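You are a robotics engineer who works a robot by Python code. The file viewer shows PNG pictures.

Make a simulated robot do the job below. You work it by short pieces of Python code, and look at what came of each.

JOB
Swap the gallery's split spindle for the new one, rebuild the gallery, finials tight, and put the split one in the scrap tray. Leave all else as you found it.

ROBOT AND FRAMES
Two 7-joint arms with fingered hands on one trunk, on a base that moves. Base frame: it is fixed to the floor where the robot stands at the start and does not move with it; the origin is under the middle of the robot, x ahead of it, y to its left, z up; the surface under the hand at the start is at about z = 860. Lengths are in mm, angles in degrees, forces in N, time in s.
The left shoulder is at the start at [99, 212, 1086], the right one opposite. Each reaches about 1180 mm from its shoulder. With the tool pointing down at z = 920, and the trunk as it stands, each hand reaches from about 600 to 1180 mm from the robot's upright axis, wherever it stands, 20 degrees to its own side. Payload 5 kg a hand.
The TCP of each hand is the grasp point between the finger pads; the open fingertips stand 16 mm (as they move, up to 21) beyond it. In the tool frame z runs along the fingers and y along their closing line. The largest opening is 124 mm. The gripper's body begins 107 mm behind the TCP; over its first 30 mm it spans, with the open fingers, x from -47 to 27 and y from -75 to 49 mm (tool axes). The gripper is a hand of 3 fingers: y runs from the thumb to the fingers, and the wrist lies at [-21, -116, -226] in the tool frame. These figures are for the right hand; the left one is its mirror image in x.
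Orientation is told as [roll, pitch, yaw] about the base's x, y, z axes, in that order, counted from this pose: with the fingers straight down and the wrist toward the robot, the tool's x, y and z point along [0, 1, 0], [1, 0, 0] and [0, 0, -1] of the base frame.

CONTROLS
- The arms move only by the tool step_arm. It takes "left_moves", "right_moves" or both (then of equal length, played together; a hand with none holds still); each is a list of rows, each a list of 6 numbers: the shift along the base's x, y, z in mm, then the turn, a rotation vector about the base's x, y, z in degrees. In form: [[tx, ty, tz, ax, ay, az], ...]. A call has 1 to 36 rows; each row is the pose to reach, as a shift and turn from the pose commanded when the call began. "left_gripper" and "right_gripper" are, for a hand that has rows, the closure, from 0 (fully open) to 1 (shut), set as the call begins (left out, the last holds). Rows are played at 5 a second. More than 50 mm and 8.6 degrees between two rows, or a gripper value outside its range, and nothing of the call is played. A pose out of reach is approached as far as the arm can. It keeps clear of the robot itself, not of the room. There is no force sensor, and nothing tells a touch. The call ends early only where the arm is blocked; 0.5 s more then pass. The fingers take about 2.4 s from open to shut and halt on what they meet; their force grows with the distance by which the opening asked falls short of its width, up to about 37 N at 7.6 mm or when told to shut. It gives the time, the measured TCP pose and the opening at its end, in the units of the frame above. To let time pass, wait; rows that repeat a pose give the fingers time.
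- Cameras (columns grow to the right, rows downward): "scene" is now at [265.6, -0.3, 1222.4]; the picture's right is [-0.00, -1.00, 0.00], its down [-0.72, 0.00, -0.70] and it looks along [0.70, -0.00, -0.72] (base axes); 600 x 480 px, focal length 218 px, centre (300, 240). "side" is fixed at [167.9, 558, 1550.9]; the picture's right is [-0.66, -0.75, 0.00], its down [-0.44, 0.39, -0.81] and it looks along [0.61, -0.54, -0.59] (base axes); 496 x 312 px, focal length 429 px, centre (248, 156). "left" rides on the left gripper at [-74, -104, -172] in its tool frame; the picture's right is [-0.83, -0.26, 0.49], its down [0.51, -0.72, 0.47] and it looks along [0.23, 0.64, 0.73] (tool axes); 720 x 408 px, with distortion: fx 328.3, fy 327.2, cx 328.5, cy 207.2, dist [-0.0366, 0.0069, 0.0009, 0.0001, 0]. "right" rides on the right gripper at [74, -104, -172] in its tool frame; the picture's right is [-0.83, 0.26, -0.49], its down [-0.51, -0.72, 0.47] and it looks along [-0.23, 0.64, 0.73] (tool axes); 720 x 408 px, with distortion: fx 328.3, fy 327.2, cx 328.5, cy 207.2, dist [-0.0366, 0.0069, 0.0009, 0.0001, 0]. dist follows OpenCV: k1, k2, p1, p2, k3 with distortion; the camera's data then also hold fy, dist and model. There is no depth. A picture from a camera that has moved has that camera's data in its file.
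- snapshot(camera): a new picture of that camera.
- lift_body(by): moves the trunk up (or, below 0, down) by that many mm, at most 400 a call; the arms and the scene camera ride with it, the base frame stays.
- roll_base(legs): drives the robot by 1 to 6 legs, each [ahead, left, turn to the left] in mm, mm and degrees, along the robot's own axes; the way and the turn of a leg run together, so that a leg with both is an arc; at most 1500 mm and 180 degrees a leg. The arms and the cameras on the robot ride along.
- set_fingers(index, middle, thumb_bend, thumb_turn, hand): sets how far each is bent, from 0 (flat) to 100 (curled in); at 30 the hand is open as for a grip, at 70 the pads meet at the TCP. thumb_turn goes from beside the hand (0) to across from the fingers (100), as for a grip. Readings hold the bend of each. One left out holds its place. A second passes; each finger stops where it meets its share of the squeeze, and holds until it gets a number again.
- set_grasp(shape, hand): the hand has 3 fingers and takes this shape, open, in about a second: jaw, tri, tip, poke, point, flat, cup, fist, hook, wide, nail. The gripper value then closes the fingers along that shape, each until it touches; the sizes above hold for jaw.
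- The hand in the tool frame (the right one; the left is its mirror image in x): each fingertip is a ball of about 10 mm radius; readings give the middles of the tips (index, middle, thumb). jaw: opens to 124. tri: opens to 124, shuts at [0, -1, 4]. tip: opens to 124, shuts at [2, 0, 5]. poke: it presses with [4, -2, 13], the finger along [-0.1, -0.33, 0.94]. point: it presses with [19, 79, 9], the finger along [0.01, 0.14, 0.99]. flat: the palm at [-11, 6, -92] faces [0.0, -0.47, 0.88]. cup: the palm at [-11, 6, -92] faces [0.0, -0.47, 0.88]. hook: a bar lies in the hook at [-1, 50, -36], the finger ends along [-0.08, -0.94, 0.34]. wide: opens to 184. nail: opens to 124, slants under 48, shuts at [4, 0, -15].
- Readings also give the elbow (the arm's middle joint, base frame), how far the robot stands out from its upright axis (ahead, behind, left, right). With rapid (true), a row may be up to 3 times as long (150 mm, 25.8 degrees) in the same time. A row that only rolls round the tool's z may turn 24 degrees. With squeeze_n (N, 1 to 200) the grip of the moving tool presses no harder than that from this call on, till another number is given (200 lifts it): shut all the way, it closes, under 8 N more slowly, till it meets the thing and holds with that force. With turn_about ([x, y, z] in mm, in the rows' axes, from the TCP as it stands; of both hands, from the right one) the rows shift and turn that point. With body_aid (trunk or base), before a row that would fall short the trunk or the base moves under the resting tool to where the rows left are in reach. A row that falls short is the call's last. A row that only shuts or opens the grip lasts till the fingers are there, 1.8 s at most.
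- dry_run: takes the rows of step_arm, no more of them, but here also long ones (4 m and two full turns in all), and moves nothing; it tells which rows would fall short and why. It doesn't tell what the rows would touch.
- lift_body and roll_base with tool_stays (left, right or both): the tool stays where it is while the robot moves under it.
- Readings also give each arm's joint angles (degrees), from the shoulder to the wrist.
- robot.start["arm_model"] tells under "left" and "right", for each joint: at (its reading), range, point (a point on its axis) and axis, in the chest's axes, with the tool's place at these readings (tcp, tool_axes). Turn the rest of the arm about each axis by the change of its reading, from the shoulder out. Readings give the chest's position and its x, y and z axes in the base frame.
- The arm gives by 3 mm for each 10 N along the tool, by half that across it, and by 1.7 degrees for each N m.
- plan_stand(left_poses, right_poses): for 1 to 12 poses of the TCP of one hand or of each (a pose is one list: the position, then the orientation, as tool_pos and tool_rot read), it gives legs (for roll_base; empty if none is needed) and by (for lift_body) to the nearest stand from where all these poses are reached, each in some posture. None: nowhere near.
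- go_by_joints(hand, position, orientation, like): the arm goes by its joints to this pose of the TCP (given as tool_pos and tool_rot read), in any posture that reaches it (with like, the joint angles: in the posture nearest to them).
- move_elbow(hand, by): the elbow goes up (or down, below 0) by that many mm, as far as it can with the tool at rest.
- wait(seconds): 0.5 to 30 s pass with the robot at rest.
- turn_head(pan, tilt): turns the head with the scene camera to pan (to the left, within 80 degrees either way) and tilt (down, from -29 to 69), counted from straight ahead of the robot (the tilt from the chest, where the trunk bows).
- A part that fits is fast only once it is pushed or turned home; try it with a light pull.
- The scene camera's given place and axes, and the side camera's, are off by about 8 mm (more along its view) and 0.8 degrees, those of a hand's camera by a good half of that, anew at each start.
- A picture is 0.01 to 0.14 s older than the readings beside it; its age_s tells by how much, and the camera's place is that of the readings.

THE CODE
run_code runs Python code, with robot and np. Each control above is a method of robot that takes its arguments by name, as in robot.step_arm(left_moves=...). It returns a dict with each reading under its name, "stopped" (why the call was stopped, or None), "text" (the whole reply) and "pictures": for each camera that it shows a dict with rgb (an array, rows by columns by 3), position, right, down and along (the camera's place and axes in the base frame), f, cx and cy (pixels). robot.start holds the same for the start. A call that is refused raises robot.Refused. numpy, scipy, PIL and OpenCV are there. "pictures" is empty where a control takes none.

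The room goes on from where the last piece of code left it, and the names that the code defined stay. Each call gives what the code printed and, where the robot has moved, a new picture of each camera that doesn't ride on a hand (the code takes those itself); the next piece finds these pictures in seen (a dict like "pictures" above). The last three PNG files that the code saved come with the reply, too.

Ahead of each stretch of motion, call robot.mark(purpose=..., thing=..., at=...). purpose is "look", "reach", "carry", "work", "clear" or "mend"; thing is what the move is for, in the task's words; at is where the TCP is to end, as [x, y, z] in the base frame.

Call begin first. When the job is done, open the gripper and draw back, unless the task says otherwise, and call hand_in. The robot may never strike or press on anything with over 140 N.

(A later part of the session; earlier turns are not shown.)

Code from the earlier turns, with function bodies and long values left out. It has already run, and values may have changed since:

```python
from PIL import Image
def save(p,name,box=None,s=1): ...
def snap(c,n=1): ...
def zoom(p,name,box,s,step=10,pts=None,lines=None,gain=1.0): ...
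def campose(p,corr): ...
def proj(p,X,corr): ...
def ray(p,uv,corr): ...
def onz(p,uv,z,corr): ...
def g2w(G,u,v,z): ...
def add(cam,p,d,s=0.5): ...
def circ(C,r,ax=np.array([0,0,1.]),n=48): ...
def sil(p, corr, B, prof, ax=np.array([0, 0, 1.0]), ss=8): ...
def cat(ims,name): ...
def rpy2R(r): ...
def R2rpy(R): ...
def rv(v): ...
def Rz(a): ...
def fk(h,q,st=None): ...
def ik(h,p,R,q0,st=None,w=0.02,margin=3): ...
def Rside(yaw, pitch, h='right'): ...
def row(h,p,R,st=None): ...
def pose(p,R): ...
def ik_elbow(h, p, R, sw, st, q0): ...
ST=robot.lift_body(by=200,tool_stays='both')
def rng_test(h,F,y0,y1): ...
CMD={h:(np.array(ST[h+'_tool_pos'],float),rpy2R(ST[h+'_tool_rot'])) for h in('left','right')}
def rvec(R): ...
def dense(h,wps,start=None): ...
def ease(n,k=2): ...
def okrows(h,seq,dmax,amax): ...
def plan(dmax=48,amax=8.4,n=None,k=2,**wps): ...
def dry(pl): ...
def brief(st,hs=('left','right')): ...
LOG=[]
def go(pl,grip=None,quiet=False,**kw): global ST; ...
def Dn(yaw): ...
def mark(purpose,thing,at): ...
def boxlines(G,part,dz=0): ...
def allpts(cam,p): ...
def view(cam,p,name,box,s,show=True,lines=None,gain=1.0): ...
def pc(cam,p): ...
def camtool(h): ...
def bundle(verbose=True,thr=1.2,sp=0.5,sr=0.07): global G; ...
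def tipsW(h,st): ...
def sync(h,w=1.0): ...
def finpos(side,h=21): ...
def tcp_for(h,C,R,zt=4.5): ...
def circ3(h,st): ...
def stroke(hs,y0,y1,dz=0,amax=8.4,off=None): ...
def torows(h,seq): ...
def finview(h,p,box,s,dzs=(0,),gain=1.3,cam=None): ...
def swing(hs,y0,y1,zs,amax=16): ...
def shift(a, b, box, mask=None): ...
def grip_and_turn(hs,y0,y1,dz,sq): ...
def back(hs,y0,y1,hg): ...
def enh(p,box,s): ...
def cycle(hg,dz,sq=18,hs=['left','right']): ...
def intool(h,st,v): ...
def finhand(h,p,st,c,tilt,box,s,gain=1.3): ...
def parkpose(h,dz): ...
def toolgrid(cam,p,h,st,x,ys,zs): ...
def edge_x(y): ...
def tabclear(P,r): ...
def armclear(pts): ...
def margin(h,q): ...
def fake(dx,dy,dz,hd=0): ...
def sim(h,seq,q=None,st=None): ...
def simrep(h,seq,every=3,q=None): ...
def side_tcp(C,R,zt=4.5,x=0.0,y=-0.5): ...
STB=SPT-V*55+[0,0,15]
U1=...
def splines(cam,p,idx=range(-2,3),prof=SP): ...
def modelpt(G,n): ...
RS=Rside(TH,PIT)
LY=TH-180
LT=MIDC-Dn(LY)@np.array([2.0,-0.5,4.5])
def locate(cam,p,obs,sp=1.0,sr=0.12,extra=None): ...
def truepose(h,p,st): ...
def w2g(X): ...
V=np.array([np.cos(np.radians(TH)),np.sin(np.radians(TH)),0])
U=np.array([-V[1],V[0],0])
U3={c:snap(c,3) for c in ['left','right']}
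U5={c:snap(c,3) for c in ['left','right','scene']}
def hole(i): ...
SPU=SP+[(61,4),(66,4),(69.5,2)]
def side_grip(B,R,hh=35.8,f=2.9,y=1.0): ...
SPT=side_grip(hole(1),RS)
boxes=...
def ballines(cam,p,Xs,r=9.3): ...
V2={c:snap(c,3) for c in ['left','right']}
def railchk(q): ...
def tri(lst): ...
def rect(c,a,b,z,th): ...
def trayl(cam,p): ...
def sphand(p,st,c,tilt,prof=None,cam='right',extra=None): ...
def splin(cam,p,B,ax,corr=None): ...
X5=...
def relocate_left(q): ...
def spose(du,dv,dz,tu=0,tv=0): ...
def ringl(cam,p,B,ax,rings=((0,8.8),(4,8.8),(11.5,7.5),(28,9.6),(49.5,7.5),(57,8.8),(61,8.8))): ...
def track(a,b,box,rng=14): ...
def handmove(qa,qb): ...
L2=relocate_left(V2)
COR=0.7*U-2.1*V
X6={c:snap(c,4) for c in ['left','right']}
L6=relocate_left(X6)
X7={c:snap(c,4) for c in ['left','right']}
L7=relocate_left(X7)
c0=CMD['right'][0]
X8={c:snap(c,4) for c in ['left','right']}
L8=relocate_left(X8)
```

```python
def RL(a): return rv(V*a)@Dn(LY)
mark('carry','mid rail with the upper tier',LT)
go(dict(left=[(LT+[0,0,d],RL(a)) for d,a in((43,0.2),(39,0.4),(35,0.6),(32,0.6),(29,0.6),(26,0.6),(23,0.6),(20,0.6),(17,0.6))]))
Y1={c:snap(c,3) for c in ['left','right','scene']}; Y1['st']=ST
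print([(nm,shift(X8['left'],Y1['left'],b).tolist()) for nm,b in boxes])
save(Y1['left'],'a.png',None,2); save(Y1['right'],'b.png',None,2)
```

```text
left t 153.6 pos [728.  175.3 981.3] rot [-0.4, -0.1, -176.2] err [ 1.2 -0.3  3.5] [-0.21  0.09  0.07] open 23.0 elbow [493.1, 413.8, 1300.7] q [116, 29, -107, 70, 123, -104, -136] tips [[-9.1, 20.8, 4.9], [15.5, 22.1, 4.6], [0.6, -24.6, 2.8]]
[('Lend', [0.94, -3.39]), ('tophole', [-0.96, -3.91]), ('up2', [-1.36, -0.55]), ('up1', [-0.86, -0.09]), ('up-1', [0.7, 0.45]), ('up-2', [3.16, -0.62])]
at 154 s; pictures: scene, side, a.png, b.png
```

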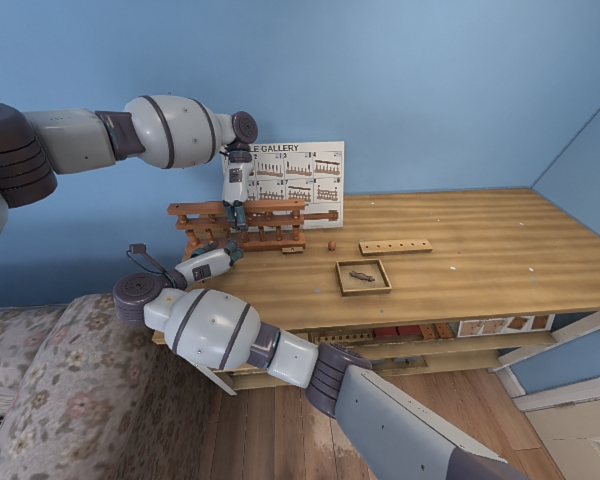

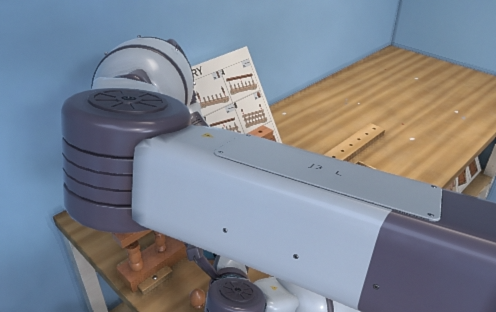

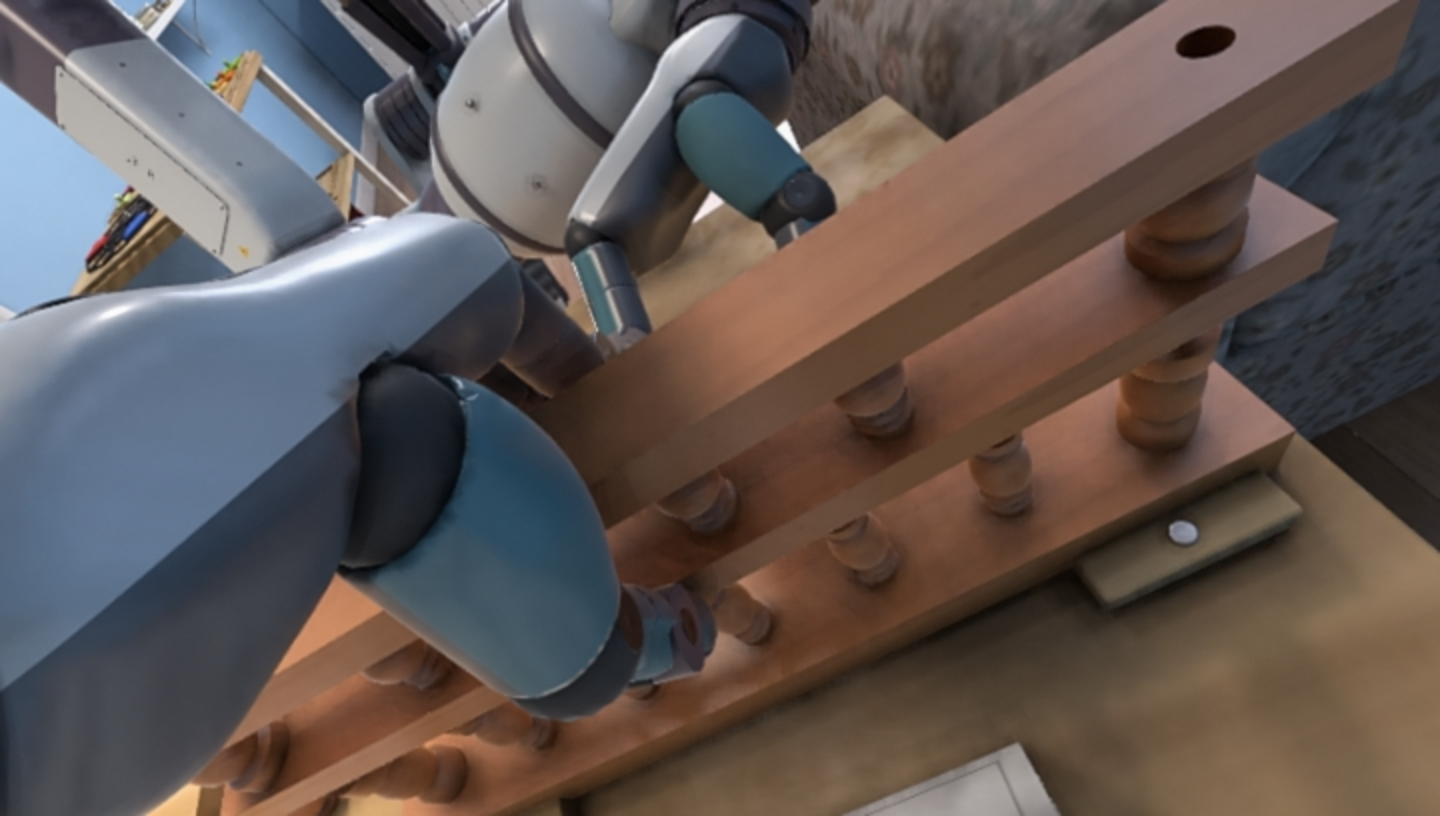

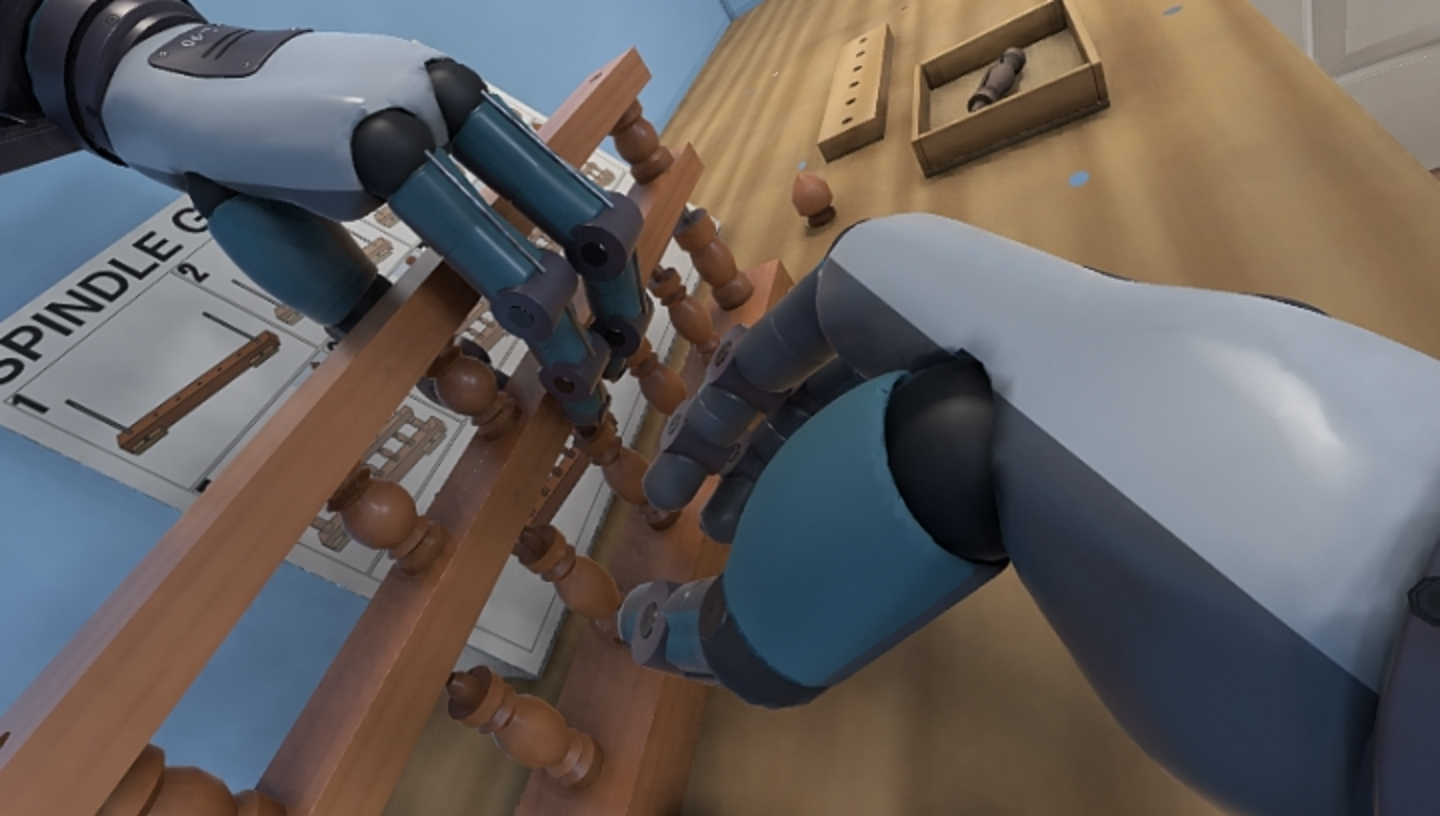

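```python
r=robot.snapshot(camera='right'); print({k:v for k,v in r.items() if k.startswith(('time','left_tool','right_tool'))})
Y1b={c:snap(c,3) for c in ['left','right','scene']}
print('since',[(nm,shift(Y1['left'],Y1b['left'],b).tolist()) for nm,b in boxes[:2]],shift(Y1['left'],Y1b['left'],(540,230,650,305)))
zoom(Y1b['right'],'a.png',(275,10,420,165),8,gain=1.3)
cat([zoom(q['right'],None,(0,260,310,408),2,gain=1.3,step=50) for q in(U3,Y1b)],'b.png')
cat([zoom(q['scene'],None,(160,190,315,260),5,step=1000,gain=1.3) for q in(U1,Y1b)],'c.png')
```

```text
{}
since [('Lend', [-0.0, 0.0]), ('tophole', [-0.0, -0.0])] [-0. -0.]
at 154 s; pictures: a.png, b.png, c.png
```

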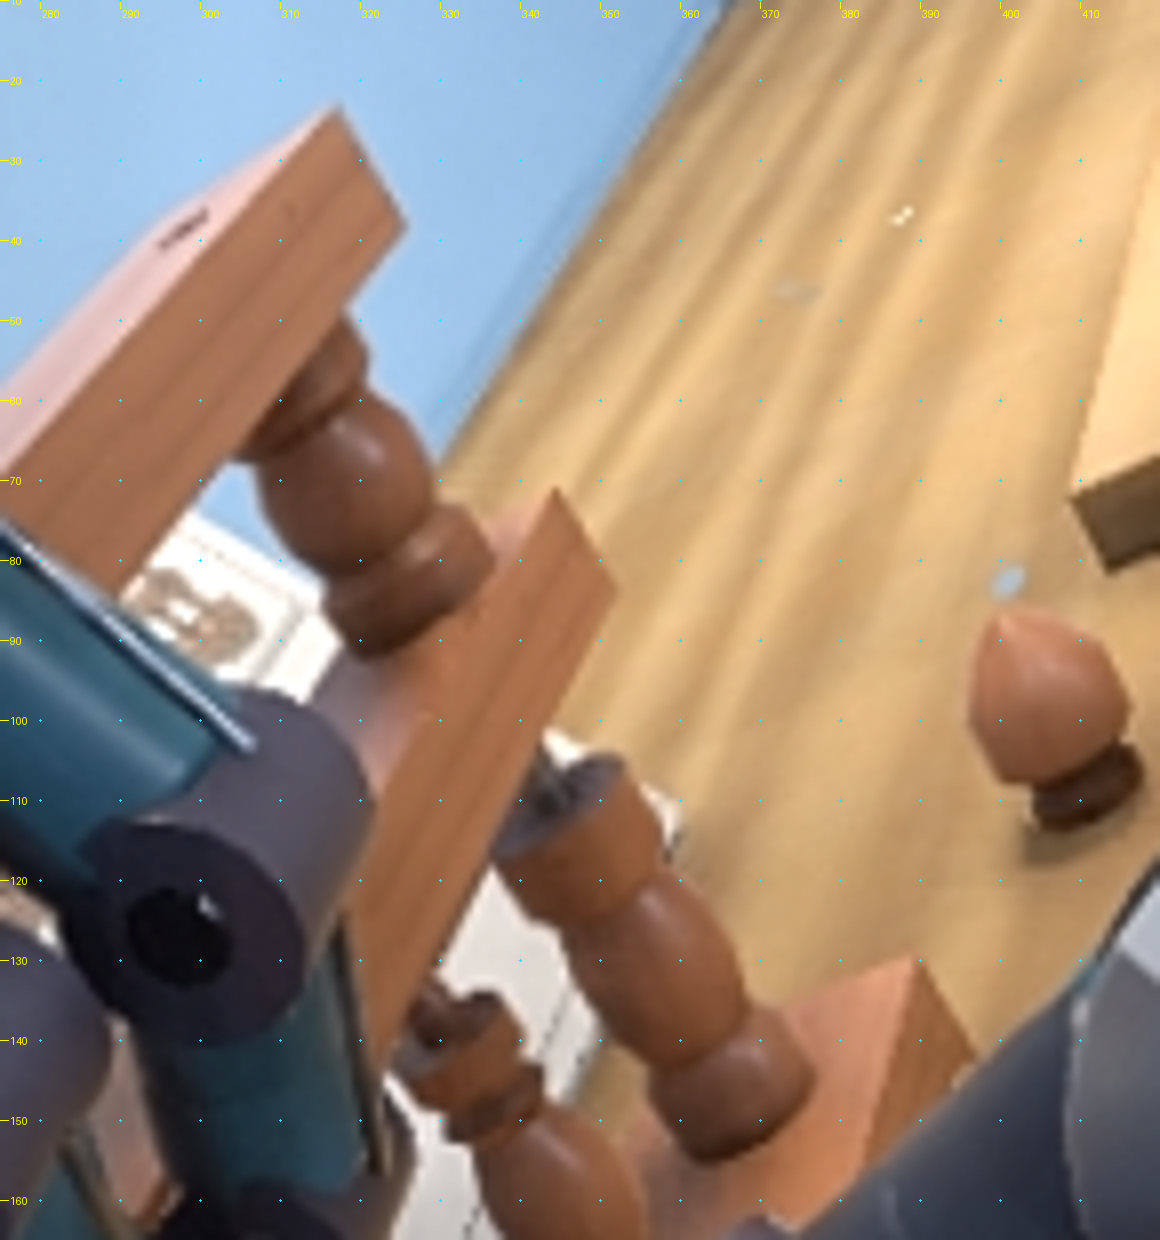

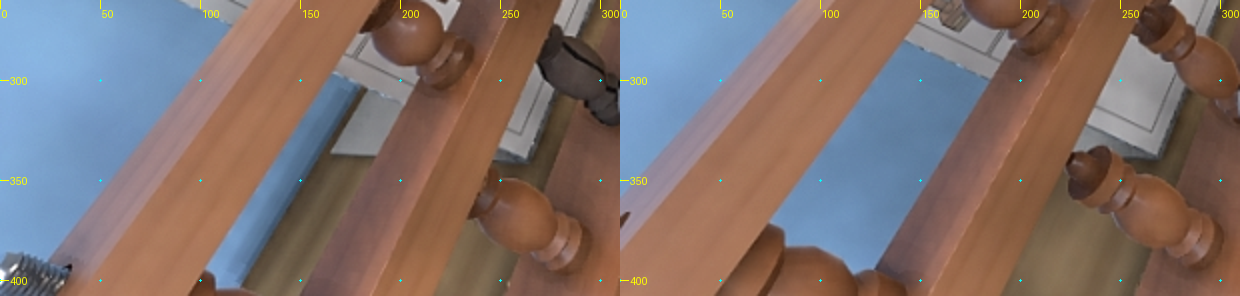

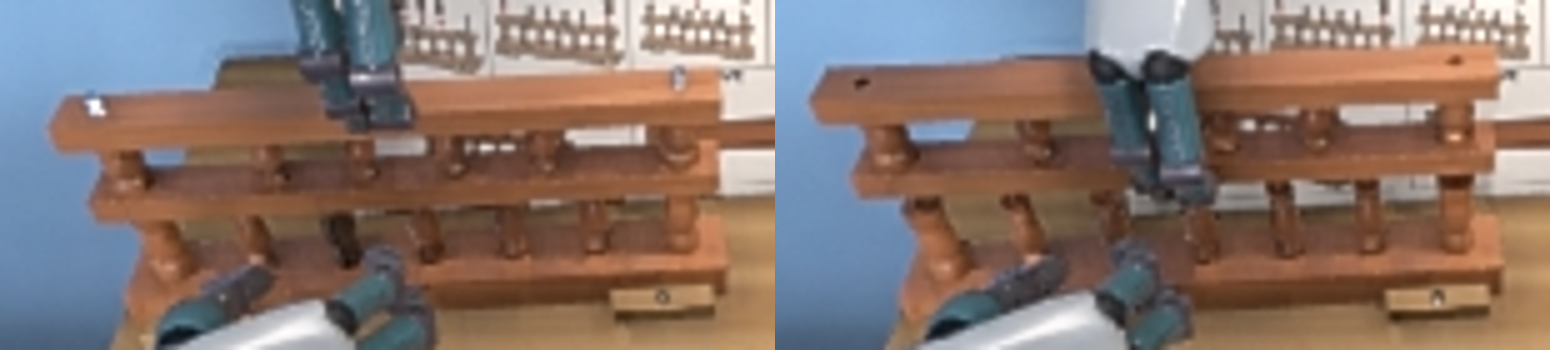

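```python
Z0={c:snap(c,3) for c in ['scene','side','left','right']}
Image.fromarray(Z0['right']['rgb']).resize((1440,816),Image.BICUBIC).save('a.png')
Image.fromarray(Z0['left']['rgb']).resize((1440,816),Image.BICUBIC).save('b.png')
view('scene',Z0['scene'],'c.png',(160,130,330,260),7,show=False)
```

```text
at 154 s; pictures: a.png, b.png, c.png
```

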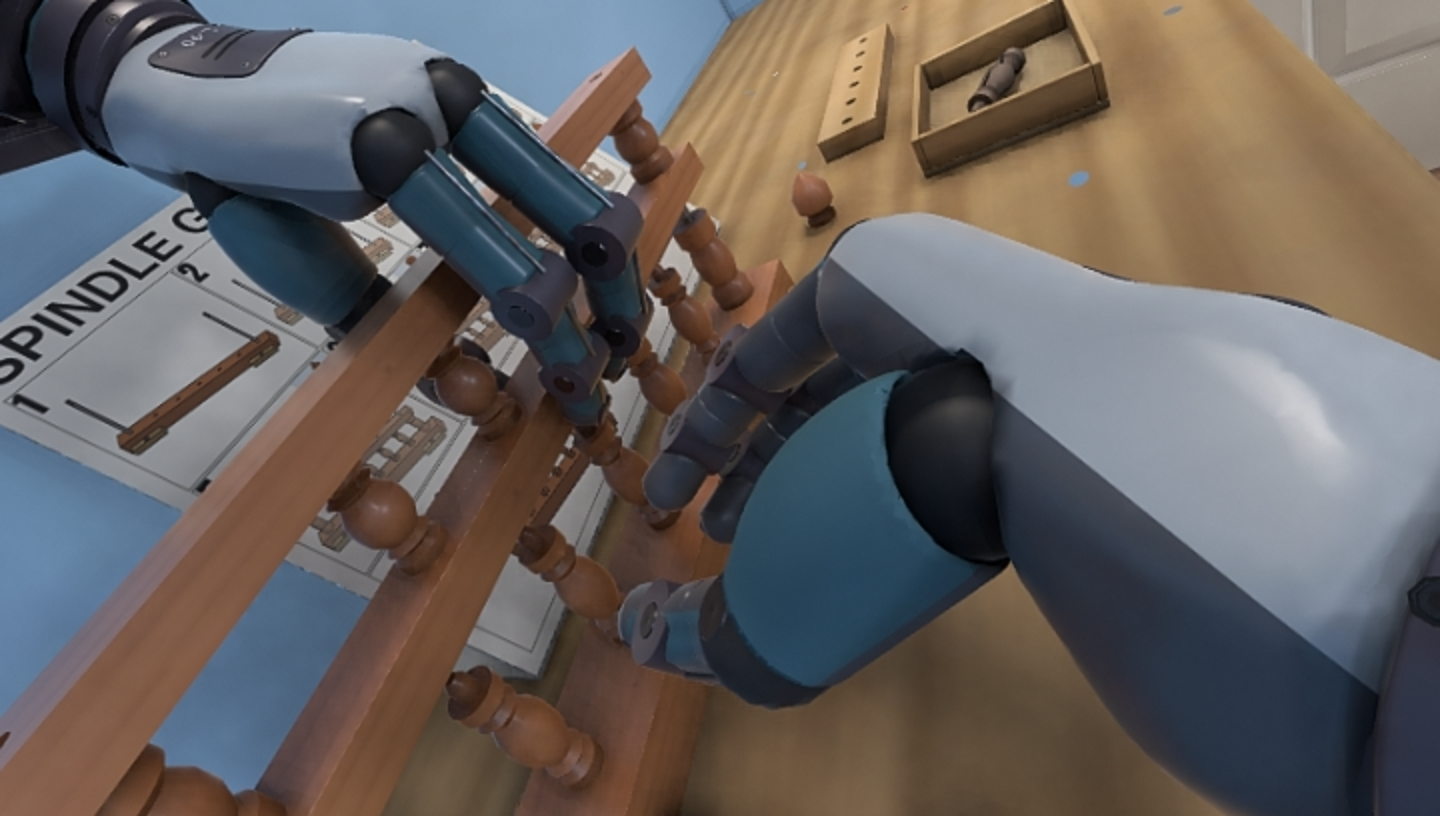

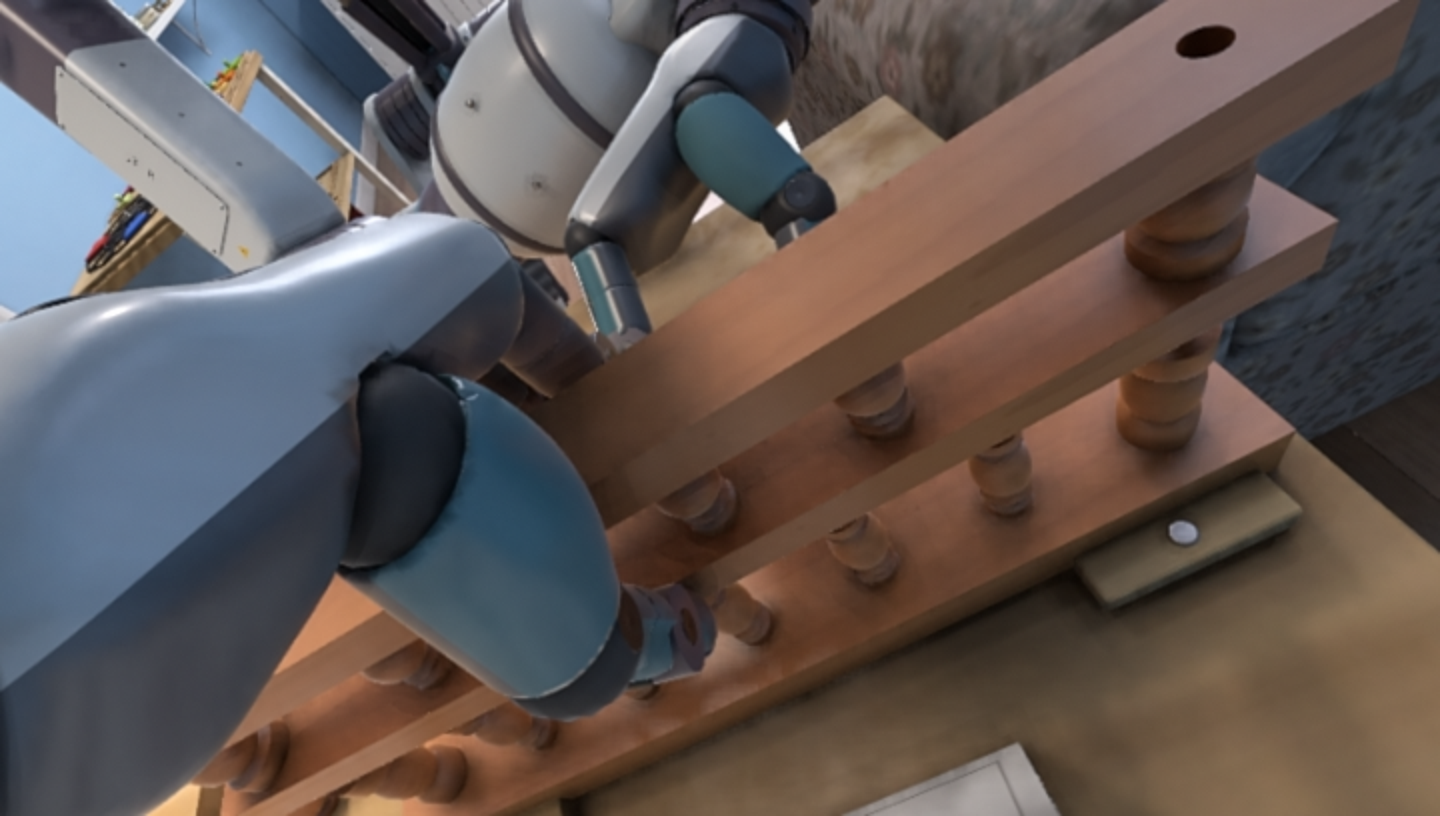

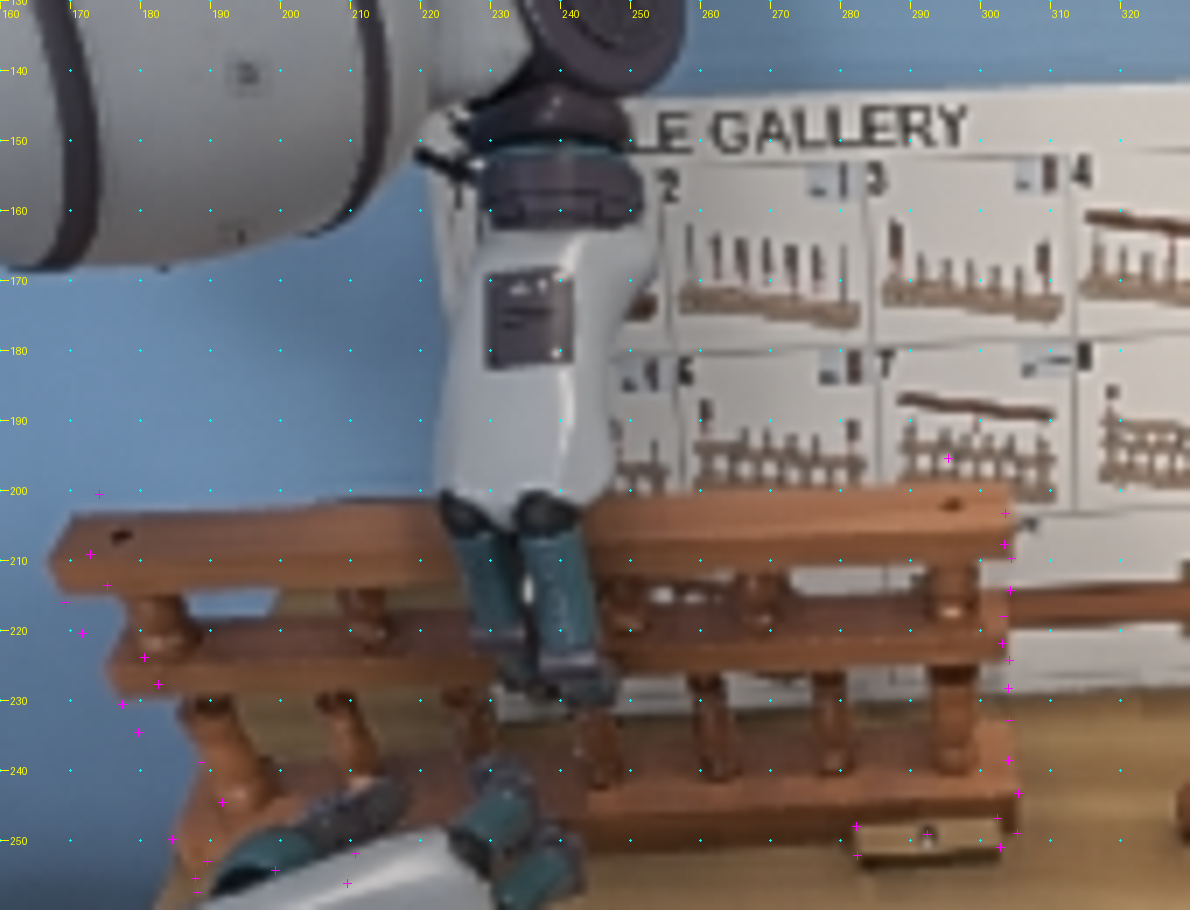

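```python
zoom(Z0['right'],'a.png',(200,190,350,408),5,gain=1.6)
zoom(Z0['right'],'b.png',(280,20,410,230),5,gain=1.6)
print(boxes); railchk(Z0); railchk(Y1)
cat([Image.fromarray(U5['left']['rgb']).crop((380,0,720,320)).resize((680,640)),Image.fromarray(Z0['left']['rgb']).crop((380,0,720,320)).resize((680,640))],'c.png')
for l in LOG[-14:]: print(l['time_s'],l['left_tool_pos'],l['left_tool_rot'],l['left_opening'],l['left_fingertips'])
```

```text
[('Lend', (560, 90, 670, 140)), ('tophole', (582, 8, 620, 30)), ('up2', (415, 180, 460, 222)), ('up1', (328, 235, 370, 268)), ('up-1', (180, 322, 225, 346)), ('up-2', (100, 362, 148, 402))]
rail [('Lend', [0.99, 0.93]), ('up2', [0.45, 1.47]), ('up1', [0.35, 1.27]), ('up-1', [0.96, 0.84]), ('up-2', [1.92, -0.43])] base [ 2.06 -9.82]
rail [('Lend', [1.0, 0.93]), ('up2', [0.46, 1.47]), ('up1', [0.35, 1.26]), ('up-1', [0.97, 0.84]), ('up-2', [1.93, -0.42])] base [ 2.05 -9.82]
124.3 [727.5, 175.1, 1005.2] [0.2, 0.0, -176.5] 23.7 [[-9.1, 20.8, 4.9], [15.4, 21.6, 4.6], [0.2, -25.1, 3.7]]
125.8 [727.5, 175.2, 1005.2] [0.2, 0.0, -176.5] 23.7 [[-9.1, 20.8, 4.9], [15.4, 21.6, 4.6], [0.2, -25.1, 3.7]]
130.8 [728.3, 175.7, 1005.8] [0.2, 0.0, -176.5] 23.4 [[-9.1, 20.8, 4.9], [15.7, 22.2, 2.8], [-0.5, -23.7, 2.8]]
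131.9 [728.4, 175.8, 1005.8] [0.2, -0.1, -176.5] 24.0 [[-9.1, 20.8, 4.9], [15.7, 22.2, 2.8], [-0.2, -23.7, 3.0]]
135.5 [728.4, 175.7, 1006.2] [0.2, 0.0, -176.4] 24.1 [[-9.1, 20.8, 4.9], [15.5, 22.1, 4.6], [-0.2, -23.7, 3.0]]
137.2 [728.4, 175.6, 1006.2] [0.2, 0.0, -176.4] 24.1 [[-9.1, 20.8, 4.9], [15.5, 22.1, 4.6], [-0.2, -23.7, 3.0]]
138.7 [728.4, 175.6, 1006.2] [0.2, 0.0, -176.4] 24.1 [[-9.1, 20.8, 4.9], [15.5, 22.1, 4.6], [-0.2, -23.7, 3.0]]
140.2 [728.4, 175.5, 1006.3] [0.2, 0.0, -176.4] 24.1 [[-9.1, 20.8, 4.9], [15.5, 22.1, 4.6], [-0.2, -23.7, 3.0]]
146.0 [728.4, 175.7, 1006.1] [0.2, -0.1, -176.4] 24.1 [[-9.1, 20.8, 4.9], [15.5, 22.1, 4.6], [-0.2, -23.7, 3.0]]
147.4 [728.3, 175.6, 1006.1] [0.1, -0.1, -176.3] 23.6 [[-9.1, 20.8, 4.9], [15.5, 22.1, 4.6], [-0.2, -23.7, 3.0]]
148.4 [728.3, 175.6, 1006.2] [0.1, 0.0, -176.3] 23.6 [[-9.1, 20.8, 4.9], [15.5, 22.1, 4.6], [-0.2, -23.7, 3.0]]
149.9 [728.3, 175.6, 1006.1] [0.1, -0.1, -176.3] 23.6 [[-9.1, 20.8, 4.9], [15.5, 22.1, 4.6], [-0.2, -23.7, 3.0]]
151.5 [728.3, 175.6, 1006.3] [0.1, -0.1, -176.3] 23.4 [[-9.1, 20.8, 4.9], [15.5, 22.1, 4.6], [0.6, -24.6, 2.8]]
153.6 [728.0, 175.3, 981.3] [-0.4, -0.1, -176.2] 23.0 [[-9.1, 20.8, 4.9], [15.5, 22.1, 4.6], [0.6, -24.6, 2.8]]
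at 154 s; pictures: a.png, b.png, c.png
```

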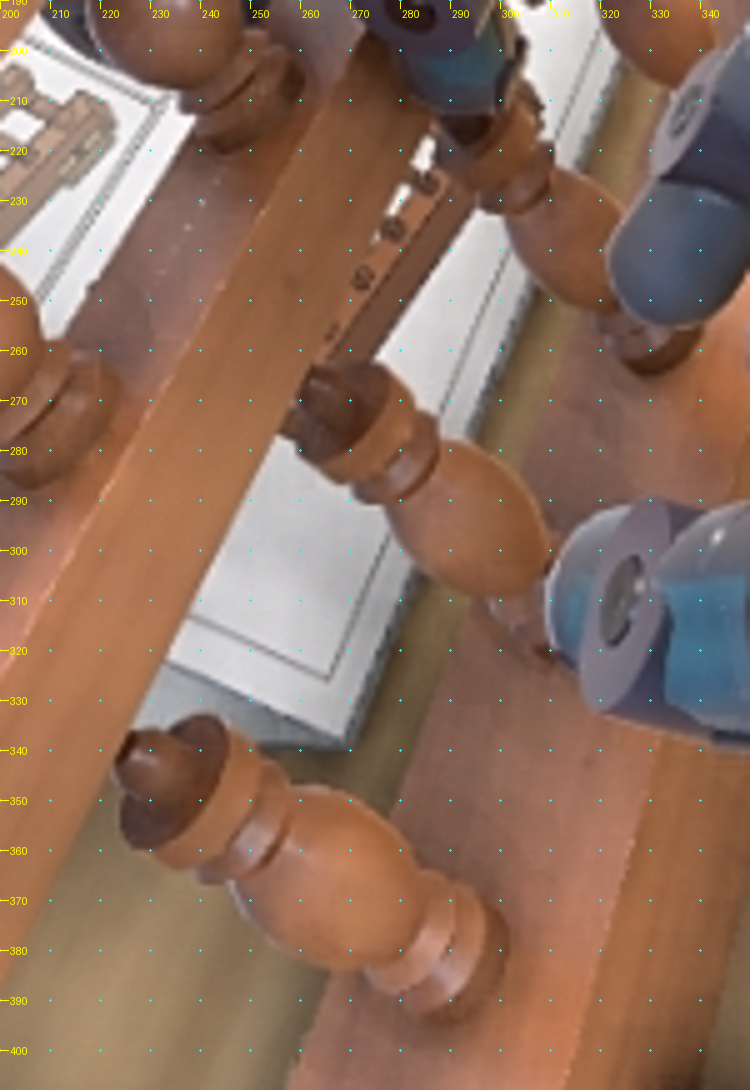

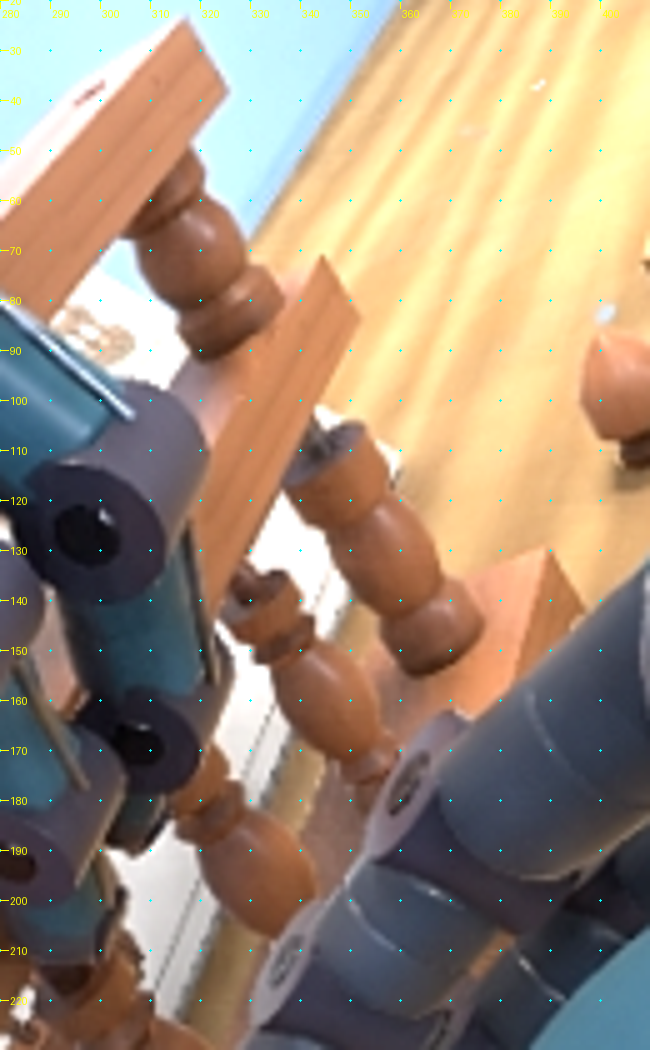

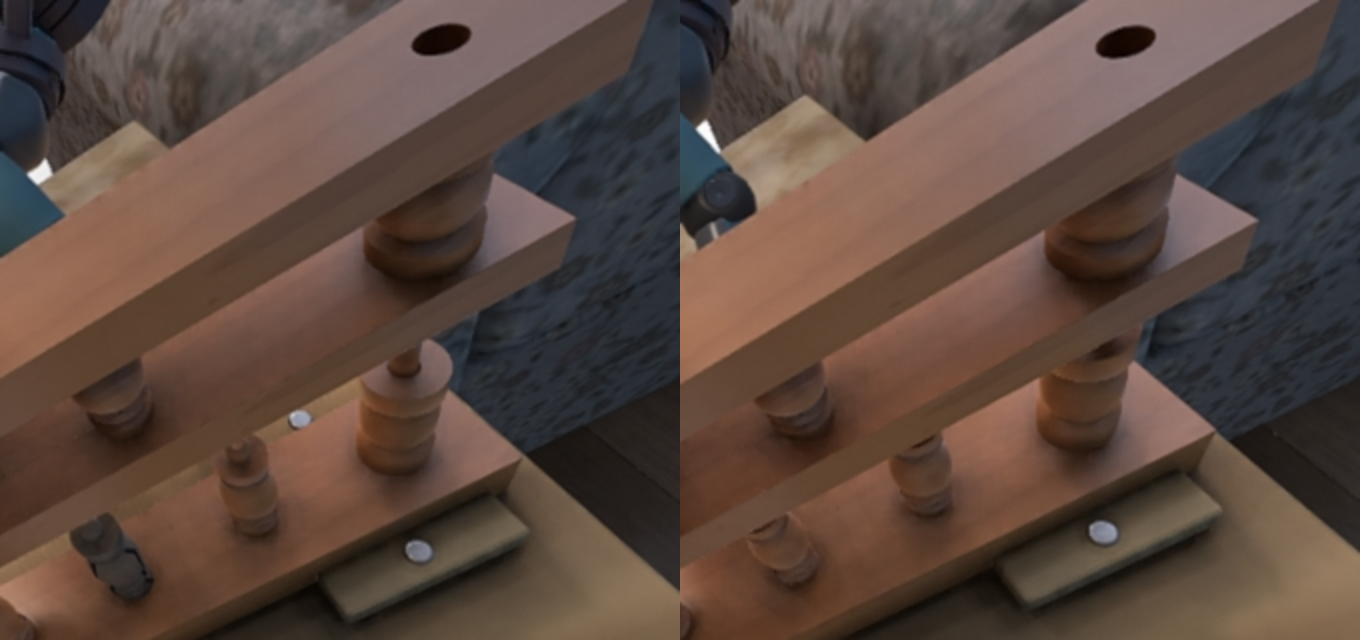

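```python
pl=plan(dmax=3,left=[(LT+np.array([0,0,8]),RL(0.1))]); print(len(pl['left']),dry(pl))
mark('carry','upper tier of the gallery',LT)
go(pl)
Z1={c:snap(c,3) for c in ['scene','side','left','right']}
railchk(Z1)
zoom(Z1['right'],'a.png',(200,190,350,408),5,gain=1.6)
zoom(Z1['right'],'b.png',(280,20,410,230),5,gain=1.6)
cat([Image.fromarray(Z0['left']['rgb']).crop((380,0,720,320)).resize((680,640)),Image.fromarray(Z1['left']['rgb']).crop((380,0,720,320)).resize((680,640))],'c.png')
r=robot.snapshot(camera='left'); print({k:r[k] for k in r if 'left_tool' in k})
```

```text
4 ['every row is in reach']
left t 154.8 pos [728.8 175.  969.9] rot [-0.4, -0.1, -176.2] err [ 2.  -0.6  1.1] [0.29 0.12 0.07] open 23.0 elbow [496.1, 409.8, 1293.7] q [115, 29, -106, 70, 123, -104, -136] tips [[-9.1, 20.8, 4.9], [15.5, 22.1, 4.6], [0.7, -24.2, 3.1]]
rail [('Lend', [0.96, 0.06]), ('up2', [0.24, 1.16]), ('up1', [0.22, 1.05]), ('up-1', [1.09, 0.86]), ('up-2', [2.51, -0.43])] base [  2.74 -14.91]
{}
at 155 s; pictures: scene, side, a.png, b.png, c.png
```

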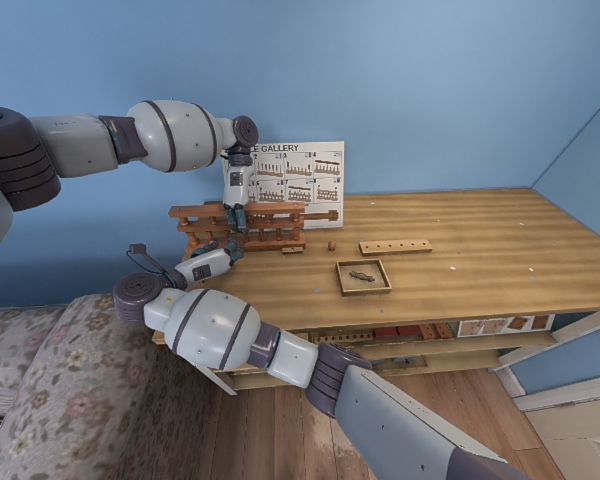

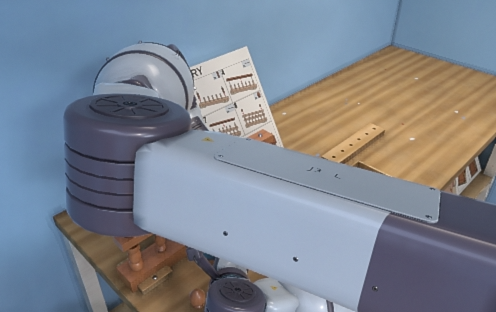

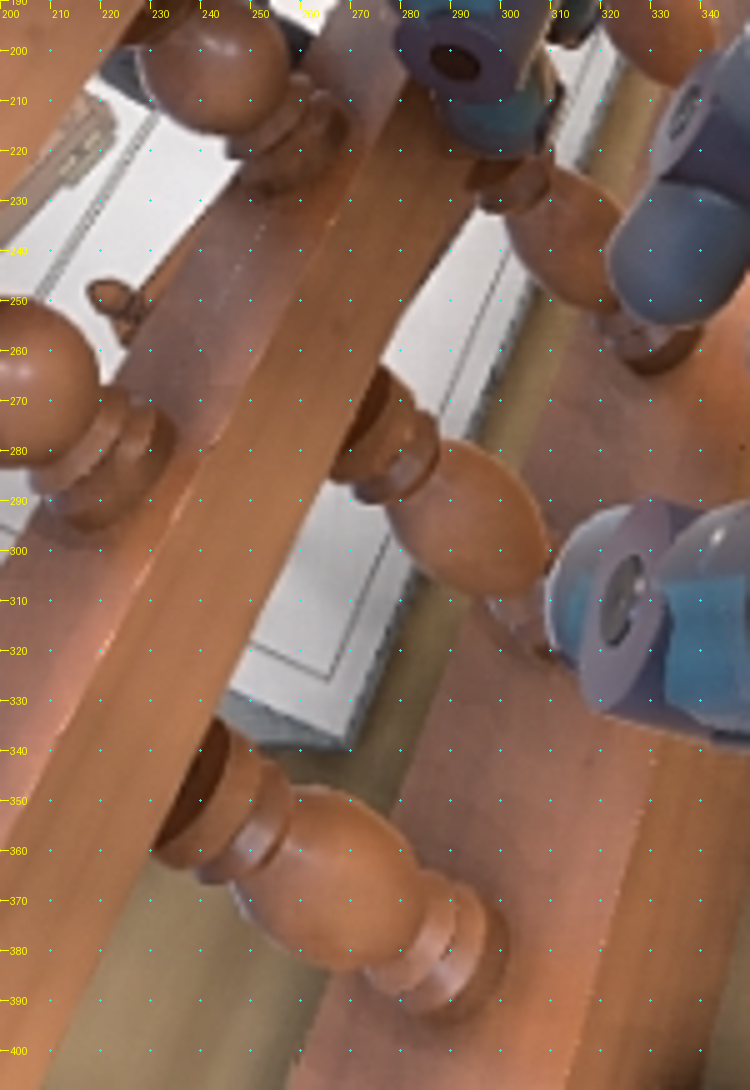

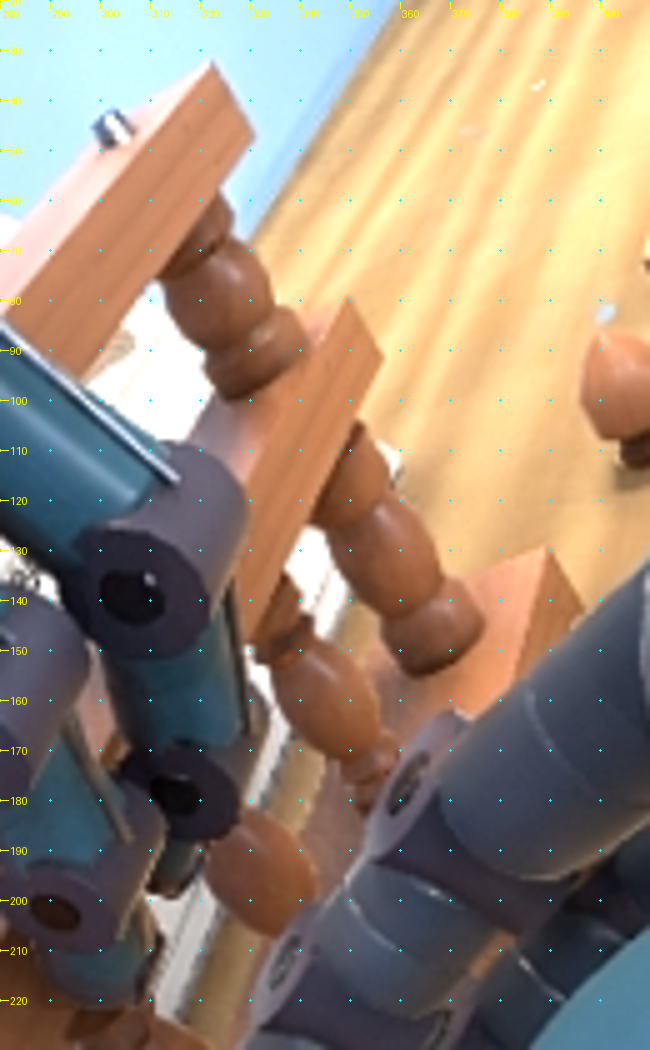

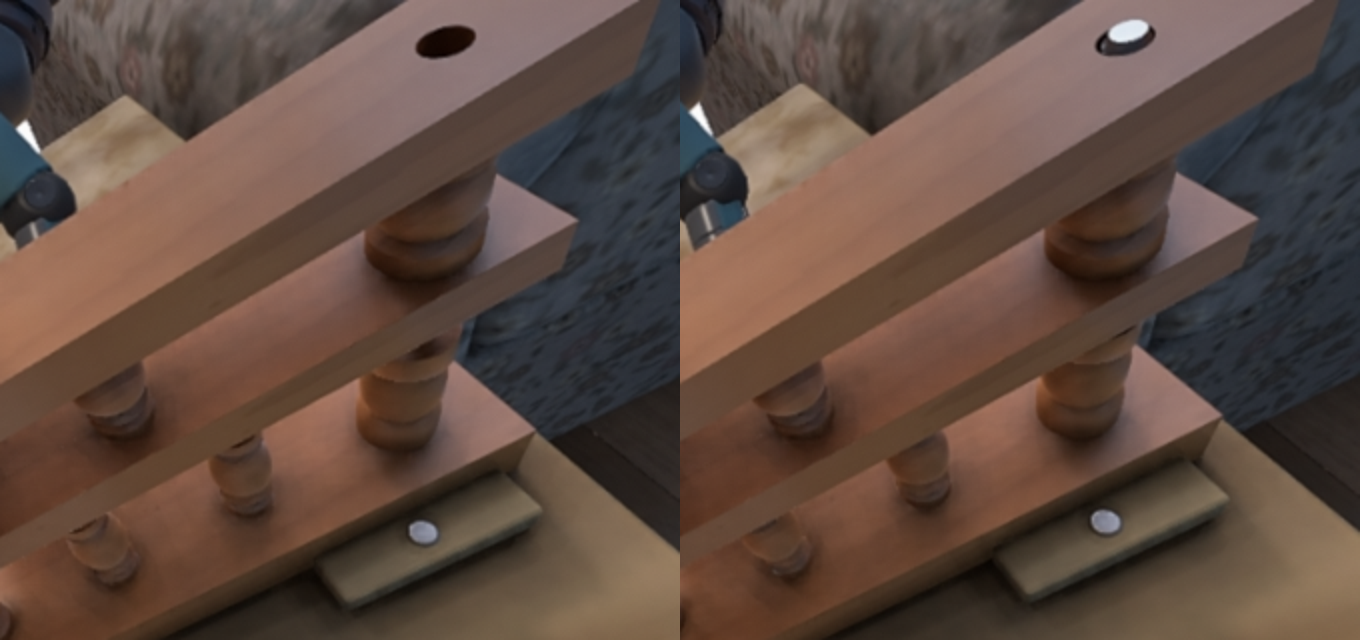

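```python
pl=plan(dmax=3,left=[(LT+np.array([0,0,-3.5]),RL(0))]); print(len(pl['left']),dry(pl))
mark('carry','upper tier of the gallery',LT)
go(pl)
Z2={c:snap(c,3) for c in ['scene','side','left','right']}
railchk(Z2)
zoom(Z2['right'],'a.png',(200,190,350,408),5,gain=1.6)
zoom(Z2['right'],'b.png',(280,20,410,230),5,gain=1.6)
cat([Image.fromarray(U3['left']['rgb']).crop((380,0,720,320)).resize((680,640)),Image.fromarray(Z2['left']['rgb']).crop((380,0,720,320)).resize((680,640))],'c.png')
for nm,b in boxes+[('base',(530,205,645,300))]: print(nm,shift(U3['left'],Z2['left'],b))
```

```text
6 ['every row is in reach']
left t 156.3 pos [727.8 173.5 961.6] rot [-0.4, -0.1, -176.3] err [ 1.  -2.1  4.3] [ 0.39  0.13 -0.03] open 23.3 elbow [495.9, 411.0, 1291.7] q [114, 28, -107, 70, 123, -103, -136] tips [[-9.1, 20.8, 4.9], [15.5, 22.1, 4.6], [0.7, -24.2, 3.1]]
rail [('Lend', [0.63, 2.77]), ('up2', [1.39, 1.71]), ('up1', [0.89, 1.23]), ('up-1', [0.33, 0.63]), ('up-2', [0.3, -0.2])] base [  4.38 -19.55]
Lend [0.01 2.66]
tophole [2.36 2.63]
up2 [1.36 0.51]
up1 [0.8  0.04]
up-1 [ 0.17 -0.96]
up-2 [-0.9  -0.86]
base [-0.28  1.83]
at 156 s; pictures: scene, side, a.png, b.png, c.png
```

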